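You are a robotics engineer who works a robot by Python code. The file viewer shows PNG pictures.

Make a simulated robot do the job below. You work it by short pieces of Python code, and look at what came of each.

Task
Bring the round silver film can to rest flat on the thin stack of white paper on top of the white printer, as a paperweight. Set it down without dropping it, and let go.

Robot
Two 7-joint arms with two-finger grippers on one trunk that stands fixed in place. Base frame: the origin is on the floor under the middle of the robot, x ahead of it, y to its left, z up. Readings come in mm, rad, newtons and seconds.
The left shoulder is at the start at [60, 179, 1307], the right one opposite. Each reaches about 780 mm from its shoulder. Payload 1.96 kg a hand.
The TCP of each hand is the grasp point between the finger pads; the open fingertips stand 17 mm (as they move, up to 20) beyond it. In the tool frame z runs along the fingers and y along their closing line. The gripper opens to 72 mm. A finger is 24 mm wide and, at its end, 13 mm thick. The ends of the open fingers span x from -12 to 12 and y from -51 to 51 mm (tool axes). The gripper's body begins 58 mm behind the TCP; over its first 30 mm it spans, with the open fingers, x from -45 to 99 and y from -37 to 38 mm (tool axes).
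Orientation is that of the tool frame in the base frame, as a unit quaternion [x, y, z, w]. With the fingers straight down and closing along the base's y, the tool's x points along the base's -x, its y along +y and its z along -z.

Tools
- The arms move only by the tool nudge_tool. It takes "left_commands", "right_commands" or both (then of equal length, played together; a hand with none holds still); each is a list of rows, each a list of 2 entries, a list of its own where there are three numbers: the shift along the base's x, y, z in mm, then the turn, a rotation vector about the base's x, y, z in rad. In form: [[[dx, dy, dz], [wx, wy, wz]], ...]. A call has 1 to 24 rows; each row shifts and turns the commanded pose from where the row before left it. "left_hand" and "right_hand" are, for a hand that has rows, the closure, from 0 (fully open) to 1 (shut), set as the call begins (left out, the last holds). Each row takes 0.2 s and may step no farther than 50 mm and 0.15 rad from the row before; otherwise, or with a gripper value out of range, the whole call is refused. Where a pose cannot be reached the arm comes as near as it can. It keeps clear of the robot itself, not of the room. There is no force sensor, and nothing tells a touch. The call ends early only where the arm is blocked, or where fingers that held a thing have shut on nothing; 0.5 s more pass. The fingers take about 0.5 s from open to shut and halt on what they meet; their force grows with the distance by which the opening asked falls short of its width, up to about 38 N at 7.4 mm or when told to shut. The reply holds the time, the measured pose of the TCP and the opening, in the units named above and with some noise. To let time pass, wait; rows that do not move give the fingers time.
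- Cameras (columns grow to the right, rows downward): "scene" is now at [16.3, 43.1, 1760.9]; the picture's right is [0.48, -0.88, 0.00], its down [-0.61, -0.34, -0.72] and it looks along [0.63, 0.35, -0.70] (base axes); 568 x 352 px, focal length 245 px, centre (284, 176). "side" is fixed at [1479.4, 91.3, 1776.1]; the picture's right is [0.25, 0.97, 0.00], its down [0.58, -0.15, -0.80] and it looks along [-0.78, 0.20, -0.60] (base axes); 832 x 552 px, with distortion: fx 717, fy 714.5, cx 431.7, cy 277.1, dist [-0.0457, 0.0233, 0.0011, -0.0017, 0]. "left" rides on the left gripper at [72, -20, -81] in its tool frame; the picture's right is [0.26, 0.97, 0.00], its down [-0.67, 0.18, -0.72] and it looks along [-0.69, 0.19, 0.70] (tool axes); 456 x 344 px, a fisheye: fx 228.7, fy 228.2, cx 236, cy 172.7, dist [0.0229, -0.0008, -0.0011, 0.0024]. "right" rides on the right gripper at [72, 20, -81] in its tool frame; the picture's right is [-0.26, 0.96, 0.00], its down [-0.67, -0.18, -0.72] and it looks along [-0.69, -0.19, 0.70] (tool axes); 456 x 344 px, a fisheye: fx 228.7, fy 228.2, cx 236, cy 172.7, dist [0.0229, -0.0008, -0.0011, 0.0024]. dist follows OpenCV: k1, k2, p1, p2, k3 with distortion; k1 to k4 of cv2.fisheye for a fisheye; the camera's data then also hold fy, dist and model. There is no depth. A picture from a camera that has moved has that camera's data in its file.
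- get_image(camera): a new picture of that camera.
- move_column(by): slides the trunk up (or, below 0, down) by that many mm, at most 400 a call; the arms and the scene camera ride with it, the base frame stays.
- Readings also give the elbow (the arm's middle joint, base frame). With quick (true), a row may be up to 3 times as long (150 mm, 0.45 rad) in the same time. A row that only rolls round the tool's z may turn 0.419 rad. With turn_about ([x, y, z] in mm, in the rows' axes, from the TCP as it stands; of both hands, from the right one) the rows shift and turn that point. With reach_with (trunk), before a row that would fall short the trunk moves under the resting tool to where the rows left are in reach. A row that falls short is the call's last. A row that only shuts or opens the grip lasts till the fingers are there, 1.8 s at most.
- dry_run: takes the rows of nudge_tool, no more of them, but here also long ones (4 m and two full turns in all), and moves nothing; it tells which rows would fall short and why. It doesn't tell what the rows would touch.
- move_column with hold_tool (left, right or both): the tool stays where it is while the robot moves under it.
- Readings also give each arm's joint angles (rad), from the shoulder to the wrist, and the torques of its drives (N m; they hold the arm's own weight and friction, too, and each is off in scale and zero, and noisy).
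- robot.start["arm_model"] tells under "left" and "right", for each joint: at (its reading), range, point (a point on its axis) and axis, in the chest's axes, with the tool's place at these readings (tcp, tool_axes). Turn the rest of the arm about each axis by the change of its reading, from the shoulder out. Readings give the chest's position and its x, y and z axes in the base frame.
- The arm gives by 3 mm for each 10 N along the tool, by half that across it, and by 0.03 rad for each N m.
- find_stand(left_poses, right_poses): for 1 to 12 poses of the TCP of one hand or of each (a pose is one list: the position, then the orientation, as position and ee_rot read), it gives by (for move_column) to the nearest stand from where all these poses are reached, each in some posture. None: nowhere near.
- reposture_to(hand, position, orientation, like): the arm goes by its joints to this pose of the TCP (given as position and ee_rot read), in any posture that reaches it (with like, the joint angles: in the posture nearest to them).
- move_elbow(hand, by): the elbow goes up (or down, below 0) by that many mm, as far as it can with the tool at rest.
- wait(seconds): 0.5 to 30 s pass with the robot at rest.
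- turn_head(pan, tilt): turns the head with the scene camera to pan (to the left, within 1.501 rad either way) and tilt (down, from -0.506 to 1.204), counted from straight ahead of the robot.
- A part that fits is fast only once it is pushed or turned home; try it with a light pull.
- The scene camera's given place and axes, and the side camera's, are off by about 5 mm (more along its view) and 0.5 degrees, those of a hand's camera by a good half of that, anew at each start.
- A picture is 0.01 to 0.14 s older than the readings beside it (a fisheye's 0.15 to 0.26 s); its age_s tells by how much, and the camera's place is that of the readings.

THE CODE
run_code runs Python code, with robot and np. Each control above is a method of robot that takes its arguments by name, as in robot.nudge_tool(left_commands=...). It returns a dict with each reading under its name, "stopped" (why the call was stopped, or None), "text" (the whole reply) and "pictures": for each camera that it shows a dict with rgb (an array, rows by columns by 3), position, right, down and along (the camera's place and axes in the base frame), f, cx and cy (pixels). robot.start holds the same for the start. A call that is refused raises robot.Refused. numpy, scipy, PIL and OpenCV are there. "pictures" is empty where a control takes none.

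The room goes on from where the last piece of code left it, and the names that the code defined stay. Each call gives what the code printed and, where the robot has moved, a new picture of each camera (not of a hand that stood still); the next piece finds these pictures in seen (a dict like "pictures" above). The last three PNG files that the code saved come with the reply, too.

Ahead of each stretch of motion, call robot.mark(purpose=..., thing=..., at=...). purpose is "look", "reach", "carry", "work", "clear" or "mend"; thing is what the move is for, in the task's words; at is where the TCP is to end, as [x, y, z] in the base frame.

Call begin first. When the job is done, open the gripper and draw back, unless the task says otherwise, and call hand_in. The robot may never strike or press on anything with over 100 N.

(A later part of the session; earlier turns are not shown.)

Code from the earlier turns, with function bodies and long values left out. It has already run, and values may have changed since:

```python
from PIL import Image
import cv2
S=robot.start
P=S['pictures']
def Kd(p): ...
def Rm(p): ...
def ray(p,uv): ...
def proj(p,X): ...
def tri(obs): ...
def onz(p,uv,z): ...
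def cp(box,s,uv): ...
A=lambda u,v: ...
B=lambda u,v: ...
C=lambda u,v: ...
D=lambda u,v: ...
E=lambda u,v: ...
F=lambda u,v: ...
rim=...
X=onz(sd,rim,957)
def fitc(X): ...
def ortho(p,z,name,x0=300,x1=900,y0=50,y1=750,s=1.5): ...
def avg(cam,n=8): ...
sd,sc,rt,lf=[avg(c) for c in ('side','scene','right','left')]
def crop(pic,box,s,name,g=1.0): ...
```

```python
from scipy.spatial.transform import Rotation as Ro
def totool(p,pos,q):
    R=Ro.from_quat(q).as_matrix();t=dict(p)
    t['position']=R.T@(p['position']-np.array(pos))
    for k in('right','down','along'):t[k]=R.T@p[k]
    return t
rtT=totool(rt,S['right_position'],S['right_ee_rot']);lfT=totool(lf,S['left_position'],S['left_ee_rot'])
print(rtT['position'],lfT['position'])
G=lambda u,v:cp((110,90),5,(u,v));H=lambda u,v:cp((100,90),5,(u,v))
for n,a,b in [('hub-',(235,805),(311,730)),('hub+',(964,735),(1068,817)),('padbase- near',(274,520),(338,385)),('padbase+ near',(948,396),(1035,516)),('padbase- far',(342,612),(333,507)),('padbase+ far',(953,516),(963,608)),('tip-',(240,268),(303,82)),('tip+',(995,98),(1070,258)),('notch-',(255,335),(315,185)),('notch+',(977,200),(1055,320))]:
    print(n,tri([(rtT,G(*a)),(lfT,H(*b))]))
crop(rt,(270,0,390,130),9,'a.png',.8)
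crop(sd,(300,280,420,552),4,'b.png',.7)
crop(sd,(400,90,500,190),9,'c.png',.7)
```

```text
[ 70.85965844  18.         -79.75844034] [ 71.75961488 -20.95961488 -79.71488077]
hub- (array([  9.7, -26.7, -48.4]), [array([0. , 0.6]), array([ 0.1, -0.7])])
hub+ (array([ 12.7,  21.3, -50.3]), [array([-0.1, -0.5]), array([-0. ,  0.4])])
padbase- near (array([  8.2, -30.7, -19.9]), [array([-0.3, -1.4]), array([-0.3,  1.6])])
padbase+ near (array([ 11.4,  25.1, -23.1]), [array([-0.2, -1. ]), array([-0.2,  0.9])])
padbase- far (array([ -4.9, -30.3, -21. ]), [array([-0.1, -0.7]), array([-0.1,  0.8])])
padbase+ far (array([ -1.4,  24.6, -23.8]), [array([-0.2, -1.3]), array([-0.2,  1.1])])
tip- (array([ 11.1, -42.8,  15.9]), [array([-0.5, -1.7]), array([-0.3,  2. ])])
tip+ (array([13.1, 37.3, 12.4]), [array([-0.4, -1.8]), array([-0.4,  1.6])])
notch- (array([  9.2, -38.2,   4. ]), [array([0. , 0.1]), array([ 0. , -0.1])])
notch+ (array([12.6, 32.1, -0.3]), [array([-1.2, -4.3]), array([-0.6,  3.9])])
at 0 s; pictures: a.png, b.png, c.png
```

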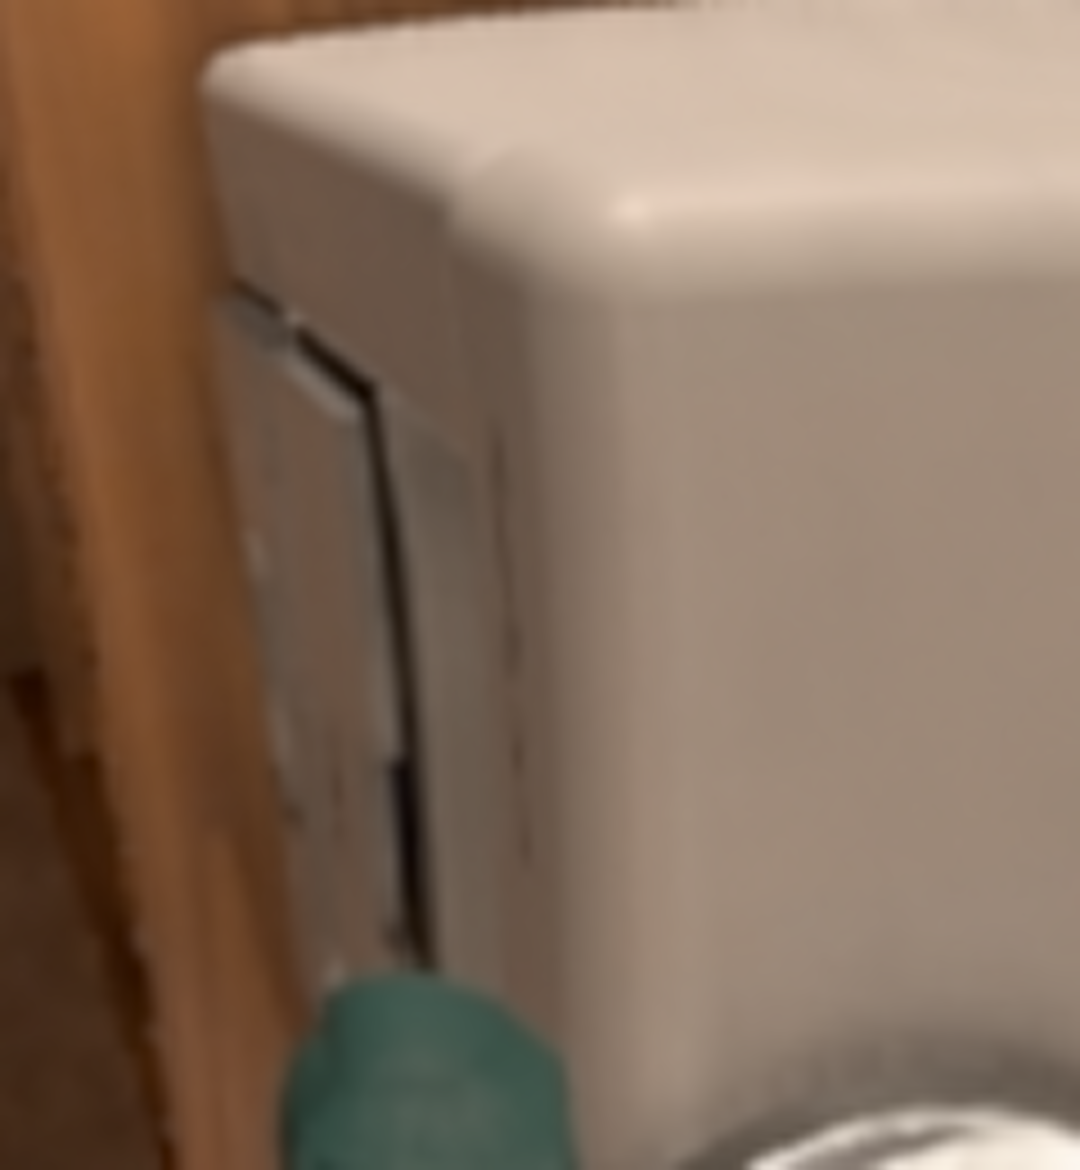

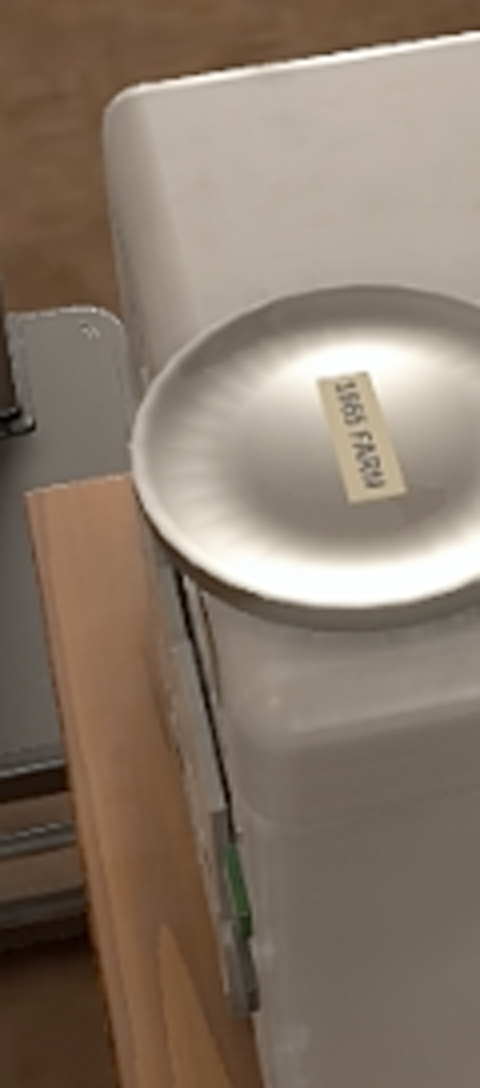

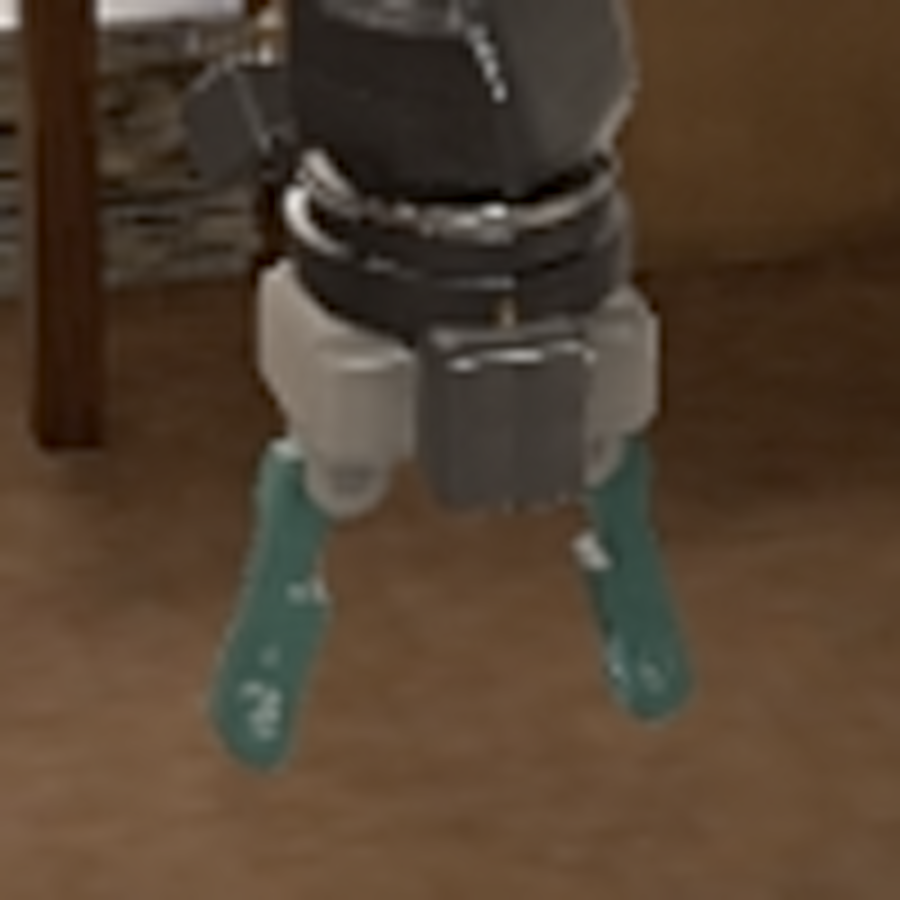

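```python
from scipy.optimize import least_squares
AM=S['arm_model']
def fk(q,arm='left',chest=None):
    m=AM[arm];R=np.eye(3);t=np.zeros(3);pts=[]
    for i in range(7):
        p=np.array(m['point'][i]);a=np.array(m['axis'][i]);a=a/np.linalg.norm(a)
        pts.append(R@p+t)
        Ri=Ro.from_rotvec(a*(q[i]-m['at'][i])).as_matrix()
        t=t+R@(p-Ri@p);R=R@Ri
    c=np.array(S['chest position'] if chest is None else chest)
    return R@np.array(m['tcp'])+t+c,R@np.array(m['tool_axes']).T,np.array(pts)+c
def ik(p,R,q0,chest=None,arm='left',w=.5):
    rg=np.array(AM[arm]['range']);q0=np.clip(q0,rg[:,0]+.01,rg[:,1]-.01)
    def f(q):
        a,b,_=fk(q,arm,chest);return np.r_[a-p,300*Ro.from_matrix(b@R.T).as_rotvec(),w*(q-q0)]
    s=least_squares(f,q0,bounds=(rg[:,0],rg[:,1]));return s.x,np.linalg.norm(s.fun[:6])
def side_R(yaw,up):
    y,u=np.radians([yaw,up]);z=np.array([np.cos(y)*np.cos(u),np.sin(y)*np.cos(u),np.sin(u)]);x=np.array([np.sin(y),-np.cos(y),0])
    return np.c_[x,np.cross(z,x),z]
np.set_printoptions(suppress=True,precision=3,linewidth=160)
q0=np.array(S['left_joint angles'])
for dz in(-250,-280,-320):
  ch=np.array(S['chest position'])+[0,0,dz]
  for nm,tip,yaw,up in[('grasp',(675,157,950),62,8),('pre',(650,110,950),62,8),('lift',(675,157,1010),62,8),('place',(403,441,954),20,8),('push',(440,480,1000),25,-15)]:
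    R=side_R(yaw,up);p=np.array(tip)-18*R[:,2]
    q,e=ik(p,R,np.array([-.3,1.2,0,.9,-1.,-1.4,0]),ch)
    q2,e2=ik(p,R,np.array([-.3,1.2,0,.9,1.,-1.4,0]),ch)
    print(dz,nm,q,round(e,1),fk(q,'left',ch)[2][3].round(),'|',q2,round(e2,1))
R=side_R(62,8)
print(robot.find_stand(left_poses=[list(np.array((675,157,950))-18*R[:,2])+list(Ro.from_matrix(R).as_quat()), list(np.array((403,441,954))-18*side_R(20,8)[:,2])+list(Ro.from_matrix(side_R(20,8)).as_quat())])['text'])
print('stand corner',tri([(sd,A(20,517)),(sc,B(570,855)),(lf,D(247,122))]))
```

```text
-250 grasp [-0.035  1.684  1.174  0.659  0.178 -1.791  0.309] 0.0 [ 325.  137. 1015.] | [-0.303  1.464  0.189  0.659  1.207 -1.598  0.541] 0.0
-250 pre [-0.096  1.689  1.212  0.715  0.161 -1.909  0.295] 0.0 [ 322.  121. 1014.] | [-0.385  1.438  0.213  0.716  1.236 -1.695  0.555] 0.0
-250 lift [ 0.041  1.554  1.203  0.815  0.195 -1.844  0.225] 0.0 [ 331.  157. 1051.] | [-0.291  1.277  0.187  0.815  1.224 -1.601  0.508] 0.0
-250 place [ 0.847  0.726 -0.051  2.398 -0.53  -1.71   1.61 ] 0.0 [ 194.  333. 1237.] | [ 0.477  0.782 -0.383  2.398 -0.358 -1.81   1.822] 0.0
-250 push [ 0.491  0.305 -0.349  2.333 -0.531 -0.88   1.931] 0.0 [ 152.  241. 1306.] | [ 0.522  0.302 -0.316  2.333 -0.53  -0.876  1.921] 0.0
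-280 grasp [ 0.011  1.616  1.188  0.753  0.184 -1.825  0.267] 0.0 [ 329.  149. 1003.] | [-0.295  1.363  0.188  0.754  1.216 -1.603  0.532] 0.0
-280 pre [-0.054  1.626  1.229  0.801  0.162 -1.941  0.25 ] 0.0 [ 326.  131. 1002.] | [-0.377  1.34   0.212  0.801  1.245 -1.699  0.542] 0.0
-280 lift [ 0.06   1.494  1.218  0.853  0.211 -1.852  0.181] 0.0 [ 331.  162. 1037.] | [-0.288  1.204  0.187  0.854  1.232 -1.595  0.473] 0.0
-280 place [ 0.757  0.597 -0.137  2.449 -0.504 -1.66   1.688] 0.0 [ 187.  305. 1232.] | [ 0.456  0.648 -0.418  2.449 -0.397 -1.731  1.836] 0.0
-280 push [ 0.424  0.206 -0.417  2.328 -0.589 -0.787  1.99 ] 0.0 [ 132.  226. 1286.] | [ 0.466  0.203 -0.373  2.328 -0.587 -0.783  1.981] 0.0
-320 grasp [ 0.048  1.534  1.208  0.83   0.2   -1.848  0.21 ] 0.0 [331. 159. 986.] | [-0.289  1.252  0.187  0.83   1.227 -1.599  0.498] 0.0
-320 pre [-0.019  1.546  1.25   0.873  0.173 -1.963  0.19 ] 0.0 [329. 141. 984.] | [-0.371  1.231  0.21   0.873  1.255 -1.696  0.505] 0.0
-320 lift [ 0.072  1.418  1.234  0.875  0.236 -1.849  0.121] 0.0 [ 330.  165. 1018.] | [-0.286  1.12   0.187  0.875  1.242 -1.583  0.413] 0.0
-320 place [ 0.619  0.428 -0.278  2.498 -0.497 -1.563  1.784] 0.0 [ 169.  269. 1220.] | [ 0.421  0.462 -0.472  2.498 -0.453 -1.601  1.857] 0.0
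-320 push [ 0.335  0.083 -0.501  2.304 -0.684 -0.655  2.078] 0.0 [ 103.  211. 1255.] | [ 0.366  0.081 -0.469  2.304 -0.683 -0.653  2.074] 0.0
by: -400.0
stand corner (array([372.5, 100.2, 645.3]), [array([-0.5, -0.1]), array([-0.5,  0.7]), array([-0. ,  1.3])])
at 0 s; pictures: scene, side
```

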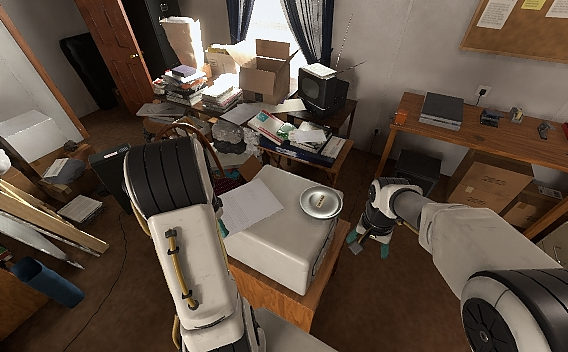

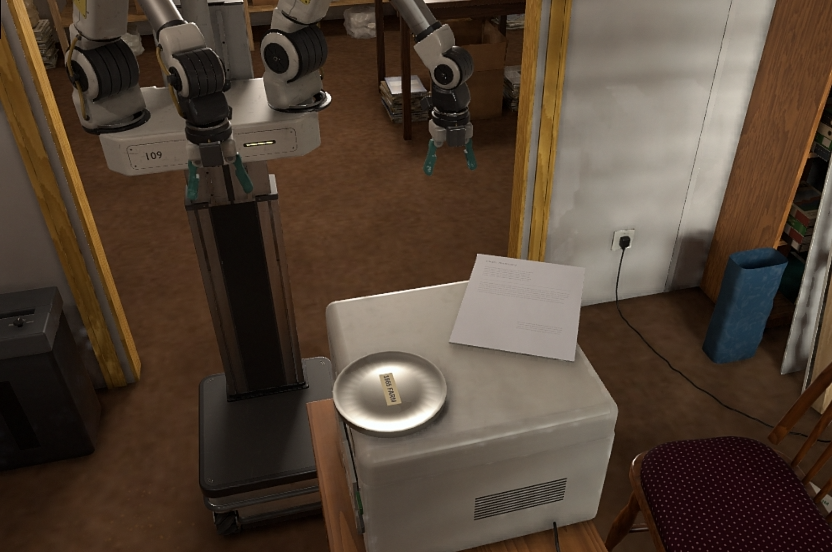

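```python
def rows_from(poses):
    rows=[]
    for (p0,R0),(p1,R1) in zip(poses[:-1],poses[1:]):
        rows.append([[float(v) for v in np.array(p1)-np.array(p0)],[float(v) for v in Ro.from_matrix(R1@R0.T).as_rotvec()]])
    return rows
def ramp(n,k=2):
    w=np.ones(n)
    for i in range(min(k,n//2)): w[i]=w[-1-i]=(i+1)/(k+1)
    return np.r_[0,np.cumsum(w)/w.sum()]
def line(p0,R0,p1,R1,n,k=2):
    rv=Ro.from_matrix(R1@R0.T).as_rotvec();p0=np.array(p0,float);p1=np.array(p1,float)
    return [(p0+s*(p1-p0),Ro.from_rotvec(s*rv).as_matrix()@R0) for s in ramp(n,k)]
def stats(rows): return max(np.linalg.norm(r[0]) for r in rows),max(np.linalg.norm(r[1]) for r in rows),sum(np.linalg.norm(r[0]) for r in rows),sum(np.linalg.norm(r[1]) for r in rows)
pL=np.array(S['left_position']);RL=Ro.from_quat(S['left_ee_rot']).as_matrix()
pR=np.array(S['right_position']);RR=Ro.from_quat(S['right_ee_rot']).as_matrix()
Rg=side_R(62,8)
pre=np.array([668,157,950.])-(18+45)*Rg[:,2];pre[2]=948
print(pre)
path=line(pL,RL,pre+[0,0,280],Rg,22)
rowsL=rows_from(path);print(stats(rowsL))
q=q0.copy()
for p,R in path:
    q,e=ik(p,R,q,w=2);print(p.round(),q,round(e,1),fk(q)[2][3].round(),fk(q)[2][5].round())
rowsR=rows_from(line(pR,RR,[380,-230,pR[2]],RR,12))+[[[0,0,0],[0,0,0]]]*10
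r=robot.dry_run(left_commands=rowsL,right_commands=rowsR);print(r['text'])
```

```text
[638.711 101.916 948.   ]
(np.float64(24.58791606964664), np.float64(0.14119641664678365), np.float64(491.75832139293135), np.float64(2.8239283329356617))
[ 290.  437. 1138.] [ 0.796  0.353 -0.049  2.12   0.027  0.674 -0.864] 0.0 [ 146.  269. 1550.] [ 290.  437. 1326.]
[ 296.  431. 1140.] [ 0.804  0.339 -0.035  2.134  0.07   0.657 -0.861] 0.0 [ 143.  267. 1551.] [ 290.  433. 1327.]
[ 308.  420. 1143.] [ 0.819  0.313 -0.003  2.166  0.161  0.617 -0.86 ] 0.0 [ 138.  263. 1554.] [ 288.  425. 1330.]
[ 325.  403. 1147.] [ 0.844  0.275  0.05   2.216  0.312  0.55  -0.873] 0.0 [ 131.  257. 1559.] [ 286.  410. 1331.]
[ 342.  387. 1152.] [ 0.876  0.243  0.117  2.27   0.494  0.473 -0.914] 0.0 [ 125.  251. 1562.] [ 283.  393. 1330.]
[ 360.  370. 1156.] [ 0.922  0.217  0.206  2.325  0.729  0.39  -1.007] 0.0 [ 120.  247. 1565.] [ 282.  375. 1327.]
[ 377.  353. 1161.] [ 0.982  0.201  0.322  2.379  1.069  0.308 -1.205] 0.0 [ 116.  244. 1566.] [ 282.  355. 1322.]
[ 395.  336. 1165.] [ 0.96   0.192  0.365  2.428  1.614  0.268 -1.595] 0.1 [ 117.  239. 1567.] [ 283.  332. 1316.]
[ 412.  320. 1170.] [ 0.788  0.188  0.271  2.468  2.206  0.312 -2.011] 0.1 [ 124.  231. 1567.] [ 286.  309. 1308.]
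[ 430.  303. 1174.] [ 0.625  0.202  0.203  2.495  2.661  0.407 -2.283] 0.0 [ 134.  224. 1566.] [ 291.  283. 1299.]
[ 447.  286. 1179.] [-0.065  0.249 -0.385  2.504  2.862  0.556 -2.203] 0.3 [ 157.  185. 1562.] [ 298.  257. 1289.]
[ 464.  269. 1183.] [-0.925  0.642 -1.138  2.491  2.862  0.72  -1.618] 0.2 [ 188.   59. 1516.] [ 308.  228. 1279.]
[ 482.  253. 1188.] [-1.234  1.246 -1.339  2.453  2.862  0.778 -0.885] 0.1 [ 176.  -54. 1387.] [ 320.  199. 1268.]
[ 499.  236. 1192.] [-1.368  1.583 -1.384  2.39   2.862  0.669 -0.427] 0.1 [ 147.  -79. 1298.] [ 336.  170. 1257.]
[ 517.  219. 1197.] [-1.43   1.686 -1.388  2.302  2.862  0.477 -0.21 ] 0.0 [ 131.  -81. 1271.] [ 354.  139. 1246.]
[ 534.  202. 1201.] [-1.448  1.712 -1.387  2.19   2.862  0.261 -0.079] 0.0 [ 126.  -82. 1264.] [ 375.  109. 1236.]
[ 552.  186. 1206.] [-1.435  1.713 -1.385  2.055  2.862  0.039  0.016] 0.0 [ 129.  -81. 1263.] [ 398.   79. 1227.]
[ 569.  169. 1210.] [-1.393  1.705 -1.384  1.896  2.862 -0.185  0.094] 0.0 [ 140.  -78. 1265.] [ 425.   49. 1219.]
[ 586.  152. 1215.] [-1.325  1.695 -1.383  1.712  2.862 -0.411  0.161] 0.0 [ 157.  -72. 1268.] [ 453.   20. 1212.]
[ 604.  135. 1219.] [-1.232  1.686 -1.382  1.497  2.862 -0.644  0.219] 0.0 [ 180.  -62. 1270.] [ 484.   -9. 1207.]
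[ 621.  119. 1224.] [-1.107  1.682 -1.38   1.233  2.862 -0.891  0.268] 0.0 [ 210.  -46. 1271.] [ 517.  -36. 1203.]
[ 633.  107. 1227.] [-0.995  1.685 -1.38   1.01   2.862 -1.074  0.294] 0.0 [ 233.  -27. 1271.] [ 540.  -54. 1202.]
[ 639.  102. 1228.] [-0.924  1.69  -1.381  0.871  2.862 -1.176  0.303] 0.0 [ 248.  -14. 1269.] [ 551.  -62. 1202.]
every row is in reach
at 0 s; pictures: scene, side
```

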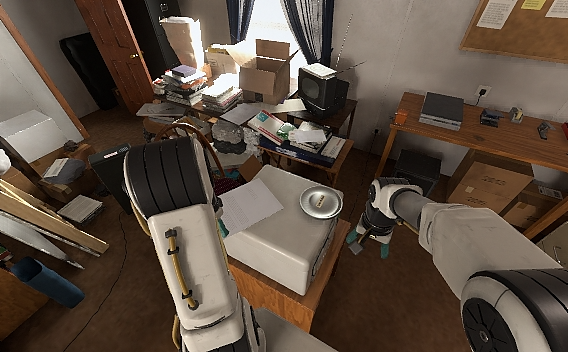

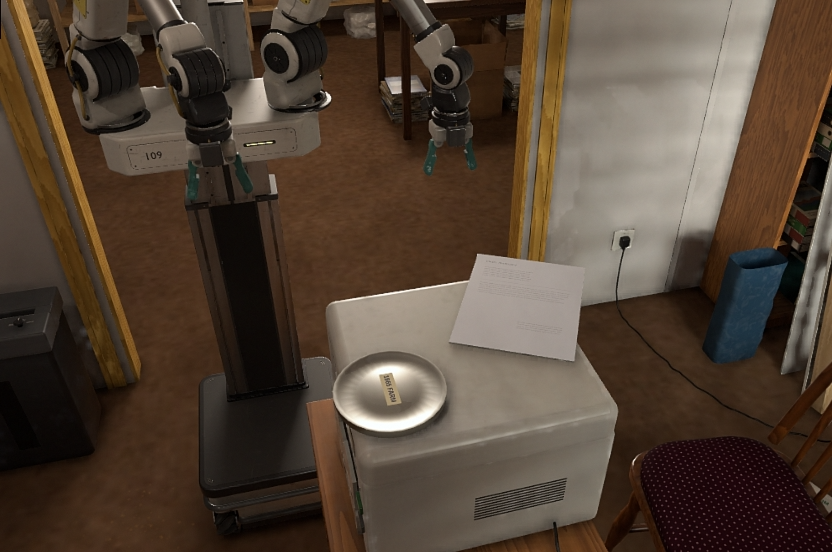

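```python
qg,e=ik(pre+[0,0,280],Rg,np.array([-.4,1.3,.1,.8,1.3,-1.7,.55]));print(qg,e)
a=fk(q0)[0];b=fk(qg)[0];u=(b-a)/np.linalg.norm(b-a)
path=[]
for s in np.linspace(0,1,13):
    p,R,pts=fk(q0+s*(qg-q0));path.append((p,R))
    print(p.round(),round(np.linalg.norm(np.cross(p-a,u))),R[:,2],pts[3].round(),pts[5].round())
print(stats(rows_from(path)))
# room at the right of the robot
for X in([380,-230,1209],[380,-230,929],[380,-230,0]):print(proj(sc,X),proj(sd,X),proj(rt,X))
crop(rt,(0,0,456,344),2,'a.png',.6)
```

```text
[-0.396  1.299  0.131  0.871  1.32  -1.67   0.584] 0.0002880715407518453
[ 288.  436. 1141.] 0 [ 0.001  0.002 -1.   ] [ 143.  267. 1552.] [ 287.  436. 1329.]
[ 371.  446. 1141.] 65 [ 0.197  0.114 -0.974] [ 166.  270. 1541.] [ 334.  424. 1324.]
[ 452.  444. 1148.] 119 [ 0.387  0.204 -0.899] [ 190.  269. 1529.] [ 379.  405. 1317.]
[ 526.  430. 1162.] 161 [ 0.554  0.275 -0.785] [ 214.  263. 1516.] [ 422.  379. 1310.]
[ 591.  408. 1180.] 189 [ 0.689  0.333 -0.644] [ 236.  253. 1501.] [ 462.  345. 1301.]
[ 644.  378. 1200.] 203 [ 0.783  0.386 -0.487] [ 257.  239. 1485.] [ 497.  305. 1291.]
[ 683.  342. 1218.] 205 [ 0.835  0.44  -0.33 ] [ 276.  221. 1468.] [ 526.  260. 1281.]
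[ 707.  304. 1234.] 195 [ 0.845  0.501 -0.185] [ 291.  200. 1450.] [ 549.  210. 1269.]
[ 718.  264. 1245.] 174 [ 0.819  0.57  -0.063] [ 302.  176. 1431.] [ 564.  157. 1257.]
[ 715.  223. 1249.] 143 [0.762 0.647 0.031] [ 310.  151. 1411.] [ 572.  102. 1244.]
[ 701.  183. 1248.] 103 [0.68  0.727 0.094] [ 313.  124. 1390.] [ 573.   46. 1230.]
[ 675.  142. 1240.] 55 [0.58  0.805 0.128] [ 312.   97. 1369.] [ 566.   -9. 1216.]
[ 639.  102. 1228.] 0 [0.465 0.874 0.139] [ 306.   70. 1348.] [ 551.  -62. 1202.]
(np.float64(83.74452787120455), np.float64(0.2594174308192057), np.float64(711.928597681505), np.float64(2.956086861225507))
[479.697 301.692] [ 61.247 195.564] [ -9.477 197.681]
[426.162 336.282] [108.159 329.135] [99.304 74.258]
[358.47  380.019] [205.528 599.261] [189.398  11.929]
at 0 s; pictures: a.png
```

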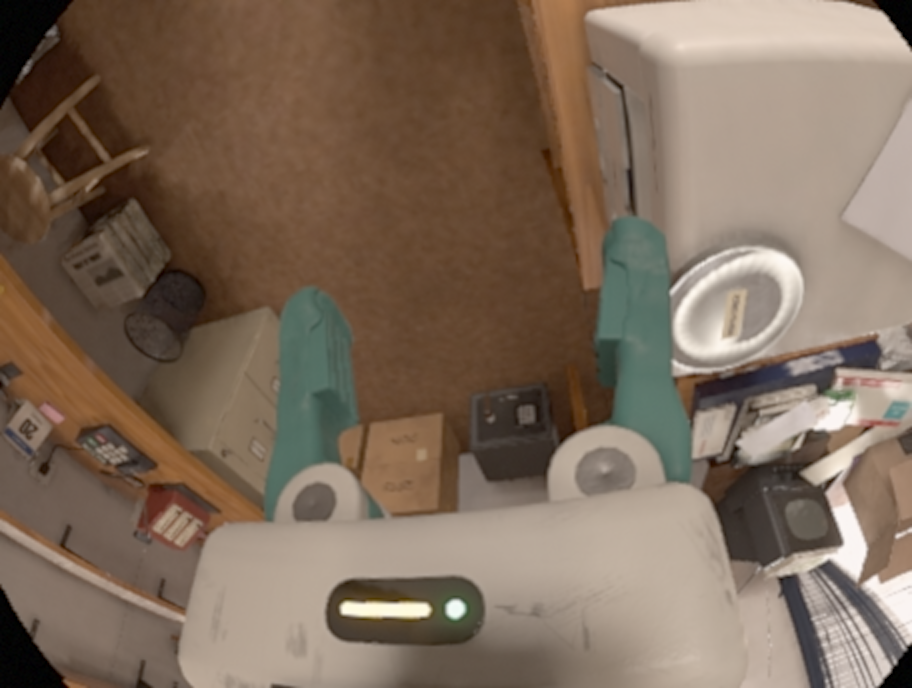

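```python
def show(r):
    for k in('stopped','time','left_position','left_ee_rot','left_grip_width','left_joint angles','left_joint torques','left_elbow','right_position','chest position'):
        print(k,r.get(k))
robot.mark(purpose='reach',thing='round silver film can (right hand makes room for the left arm)',at=[380,-230,1209])
r=robot.nudge_tool(right_commands=rows_from(line(pR,RR,[380,-230,pR[2]],RR,7,1)));show(r)
robot.mark(purpose='reach',thing='round silver film can',at=[660,141,948])
try:
    r=robot.reposture_to(hand='left',position=[float(v) for v in pre+[0,0,280]],orientation=[float(v) for v in Ro.from_matrix(Rg).as_quat()],like=[float(v) for v in qg]);print(r['text'])
except robot.Refused as e: print('refused',e)
```

```text
stopped None
time 2.6
left_position [290.3, 436.6, 1138.0]
left_ee_rot [0.0, 1.0, -0.001, -0.001]
left_grip_width 72.2
left_joint angles [0.798, 0.34, -0.051, 2.129, 0.026, 0.674, -0.866]
left_joint torques [0.27, -9.85, -0.09, -4.55, -0.05, -0.03, 0.01]
left_elbow [144.3, 267.1, 1551.4]
right_position [377.2, -232.2, 1208.1]
chest position [2.4, 0.3, 1307.3]
time: 6.5
left_position: [637.8, 102.5, 1228.7]
left_ee_rot: [-0.636, 0.16, -0.182, 0.733]
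left_grip_width: 72.2
left_joint angles: [-0.38, 1.274, 0.155, 0.913, 1.295, -1.686, 0.597]
left_joint torques: [0.44, -17.74, -0.17, -5.39, -0.92, -0.8, 0.06]
left_elbow: [307.3, 75.7, 1354.4]
right_position: [378.4, -235.3, 1207.6]
right_ee_rot: [0.0, 1.0, 0.0, -0.001]
right_grip_width: 71.8
right_joint angles: [-0.286, 0.101, -0.475, 2.18, 0.059, 0.873, -0.225]
right_joint torques: [0.0, -5.4, -0.87, -4.99, -0.03, -0.1, 0.01]
right_elbow: [119.2, -178.4, 1571.2]
trunk travel left (down, up): [-852.0, 138.0]
chest position: [3.3, -1.5, 1307.4]
chest axes: [[1.0, 0.0, -0.0021], [0.0, 1.0, 0.0007], [0.0021, -0.0007, 1.0]]
head pan, tilt: [0.504, 0.768]
at 7 s; pictures: scene, right, left, side
```

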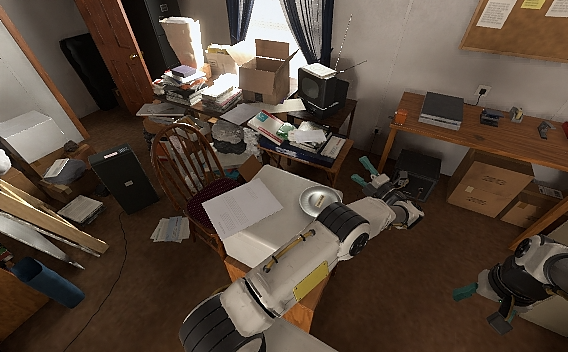

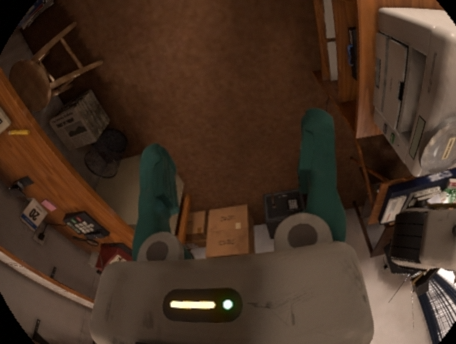

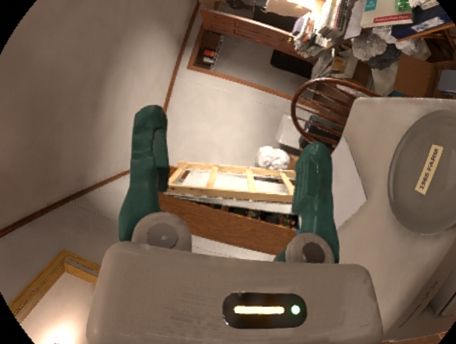

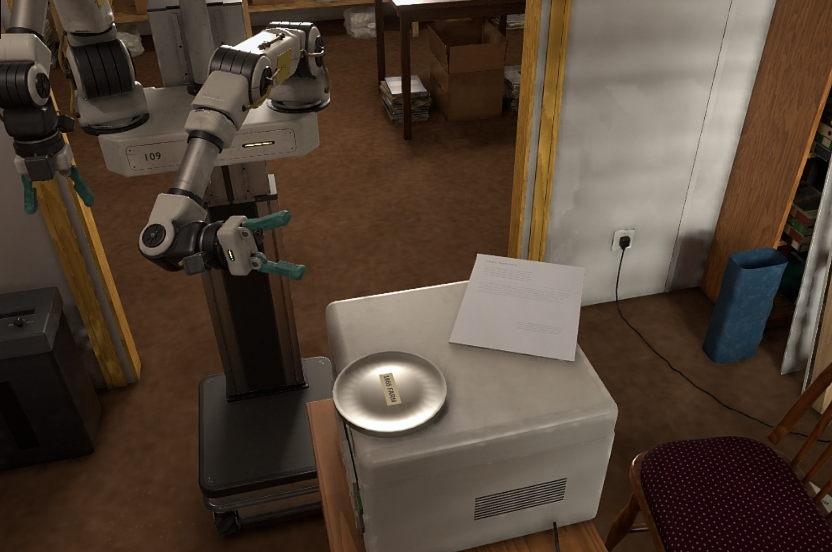

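```python
lf1=avg('left',5);rt1=avg('right',5);sd1=avg('side',3)
def circ(c,z,r=90,n=72):
    t=np.linspace(0,2*np.pi,n,endpoint=False);return np.c_[c[0]+r*np.cos(t),c[1]+r*np.sin(t),np.full(n,z)]
def over(pic,box,s,name,sets=(),g=1.0,rot=0):
    a=np.asarray(pic['rgb']).astype(np.float32)[box[1]:box[3],box[0]:box[2]]
    a=cv2.resize(a,None,fx=s,fy=s,interpolation=cv2.INTER_CUBIC).clip(0,255);a=np.ascontiguousarray((255*(a/255)**g).astype(np.uint8))
    cols=[(255,0,0),(0,255,255),(255,255,0),(255,0,255),(0,0,255)]
    for i,X in enumerate(sets):
        for u,v in np.atleast_2d(proj(pic,X)):
            cv2.circle(a,(int(round((u-box[0]+.5)*s-.5)),int(round((v-box[1]+.5)*s-.5))),2,cols[i%5],-1)
    Image.fromarray(np.rot90(a,rot)).save(name)
seg=lambda a,b,n=30:np.linspace(a,b,n)
over(lf1,(330,80,456,300),5,'a.png',[circ((682,230),958),[[681.4,229.3,958]]],.8)
over(rt1,(366,0,456,200),6,'b.png',[circ((682,230),958)],.7)
```

```text
at 7 s; pictures: a.png, b.png
```

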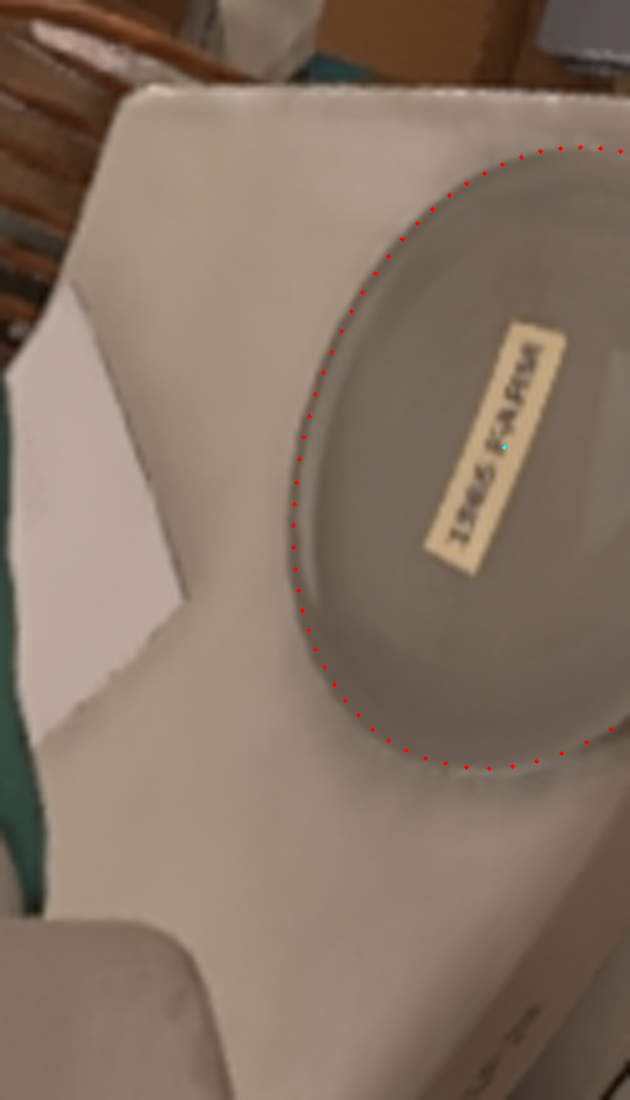

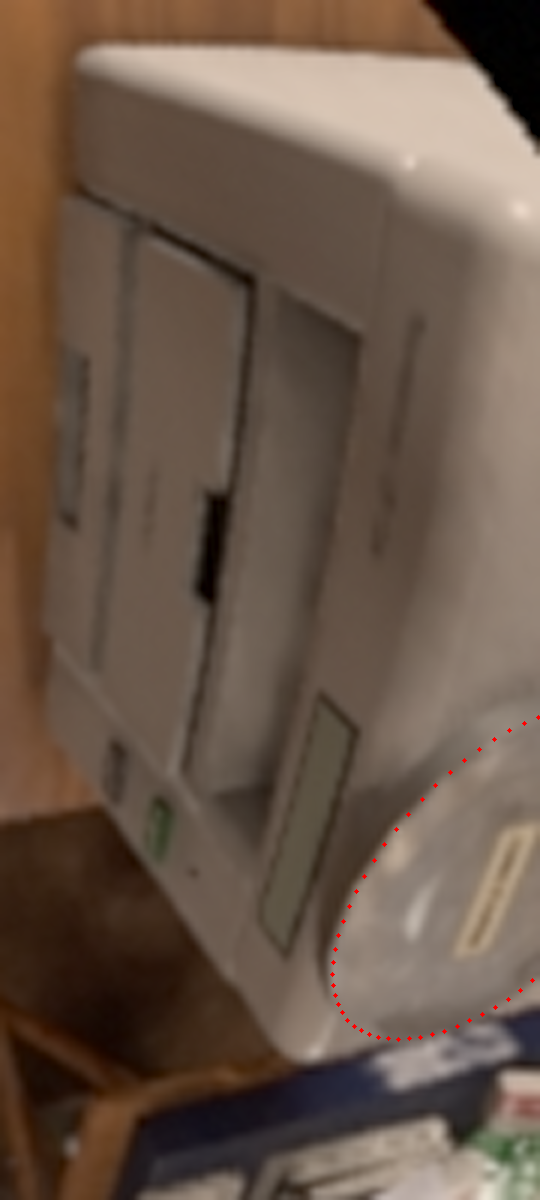

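```python
r=robot.move_column(by=-280);show(r)
lf2=avg('left',6)
over(lf2,(100,0,400,270),4,'a.png',[circ((682,230),958),circ((682,230),941)],.7,rot=-1)
over(lf2,(100,0,400,270),4,'b.png',[],.7,rot=-1)
print(lf2['position'])
```

```text
stopped None
time 10.5
left_position [638.2, 102.6, 949.9]
left_ee_rot [-0.636, 0.16, -0.182, 0.733]
left_grip_width 72.2
left_joint angles [-0.391, 1.274, 0.134, 0.908, 1.316, -1.677, 0.597]
left_joint torques [0.13, -17.05, -0.44, -5.84, -0.95, -0.75, 0.04]
left_elbow [307.3, 71.9, 1073.5]
right_position [377.5, -233.9, 928.5]
chest position [2.0, -0.8, 1026.7]
[662.3  -3.6 956.8]
at 11 s; pictures: scene, right, left, side, a.png, b.png
```

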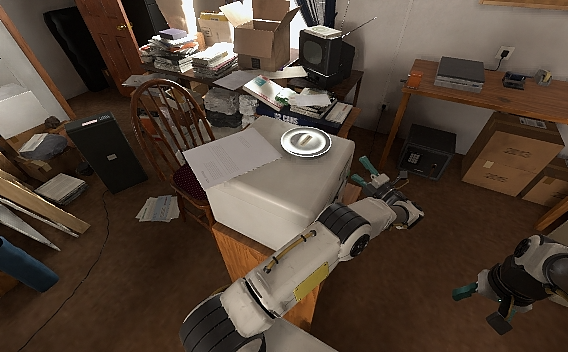

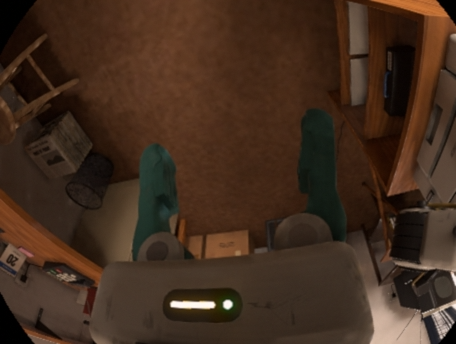

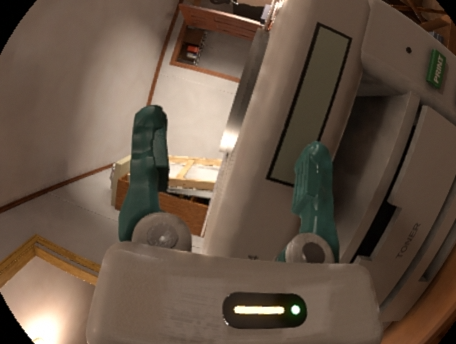

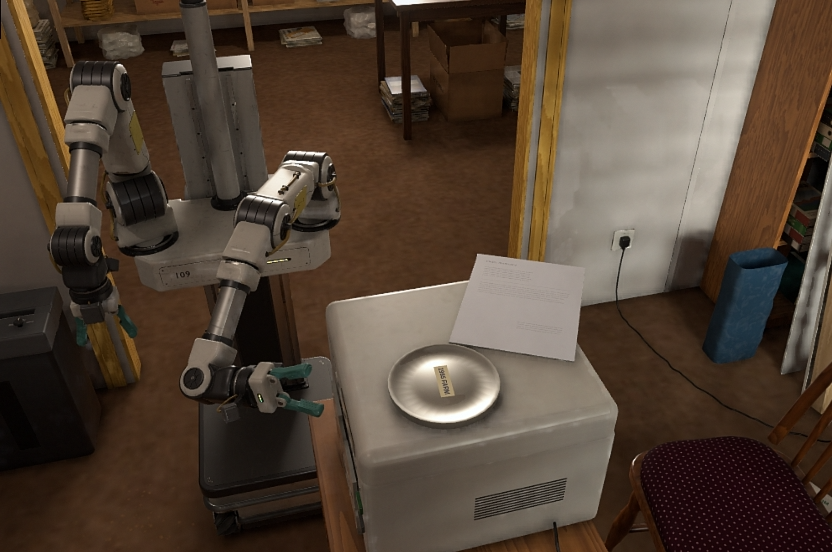

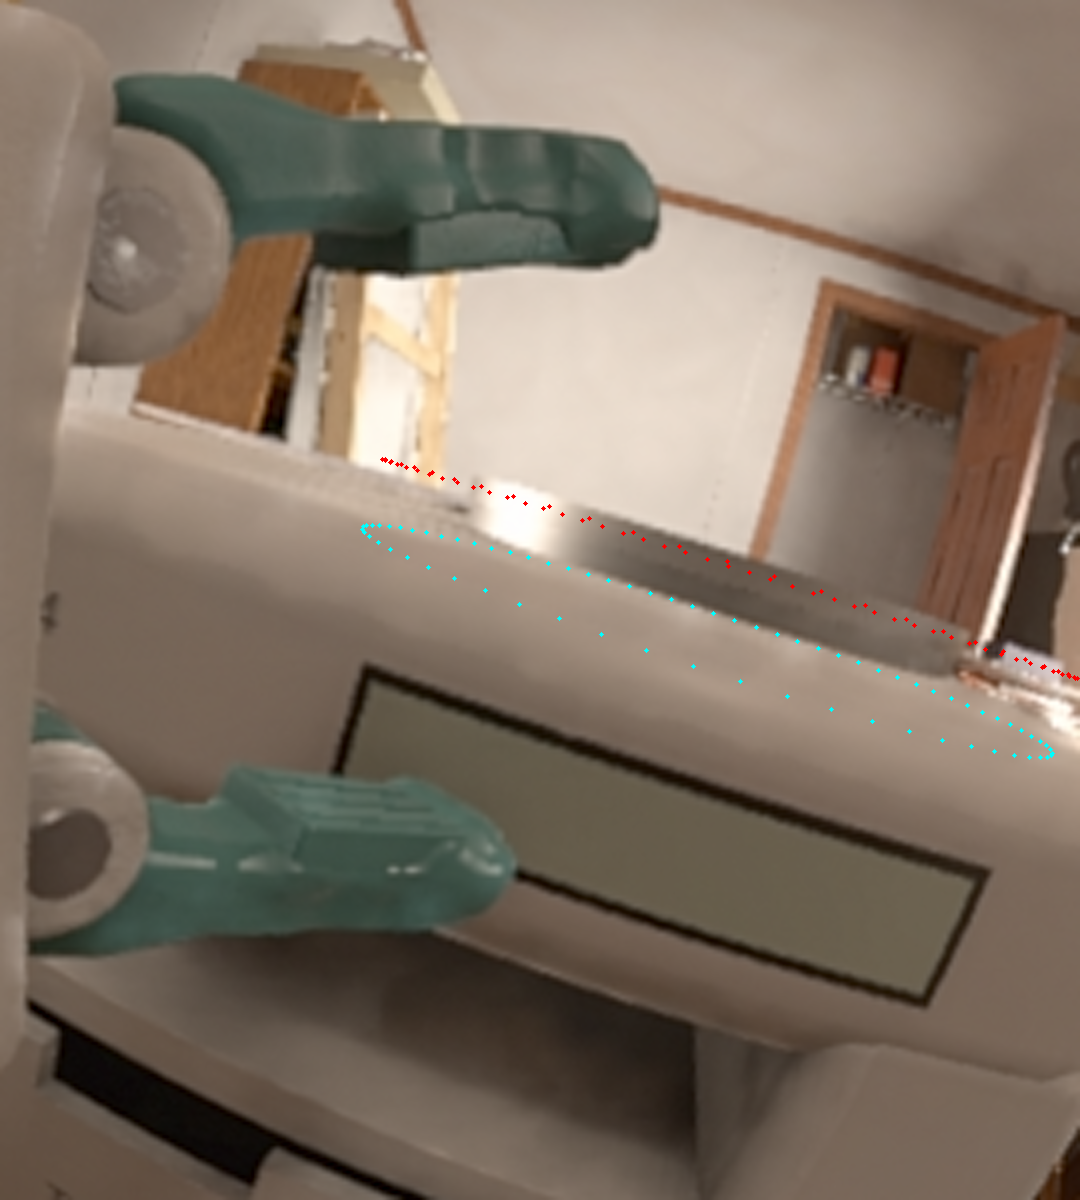

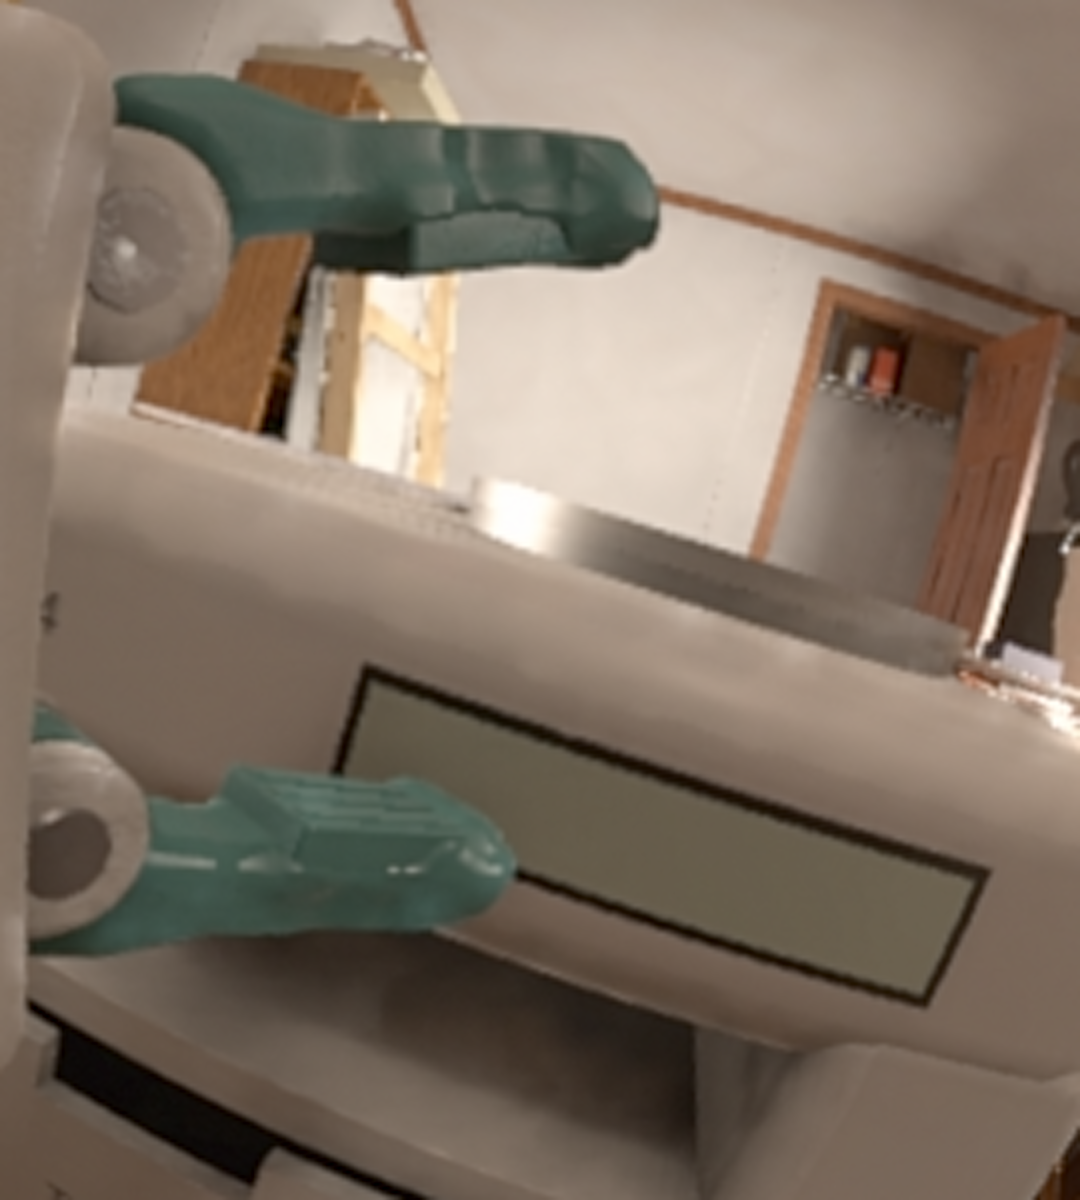

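```python
sd2=avg('side',5);sc2=avg('scene',6)
ortho(sd2,958,'a.png');ortho(sc2,958,'b.png')
p=np.array(r['left_position']);R=Ro.from_quat(r['left_ee_rot']).as_matrix()
tips=np.array([p+R@np.array([x,y,17]) for x in(-12,12) for y in(-51,-36,36,51)])
print(tips.round(),np.linalg.norm(tips[:,:2]-[682,230],axis=1)-90)
over(sd2,(230,230,600,470),3,'c.png',[tips,circ((682,230),958)],.8)
```

```text
[[ 632.  117. 1003.]
 [ 633.  119.  988.]
 [ 638.  128.  917.]
 [ 639.  129.  902.]
 [ 653.  105. 1003.]
 [ 654.  107.  988.]
 [ 659.  116.  917.]
 [ 660.  118.  902.]] [33.713 31.612 21.529 19.429 37.796 35.754 25.987 23.959]
at 11 s; pictures: a.png, b.png, c.png
```

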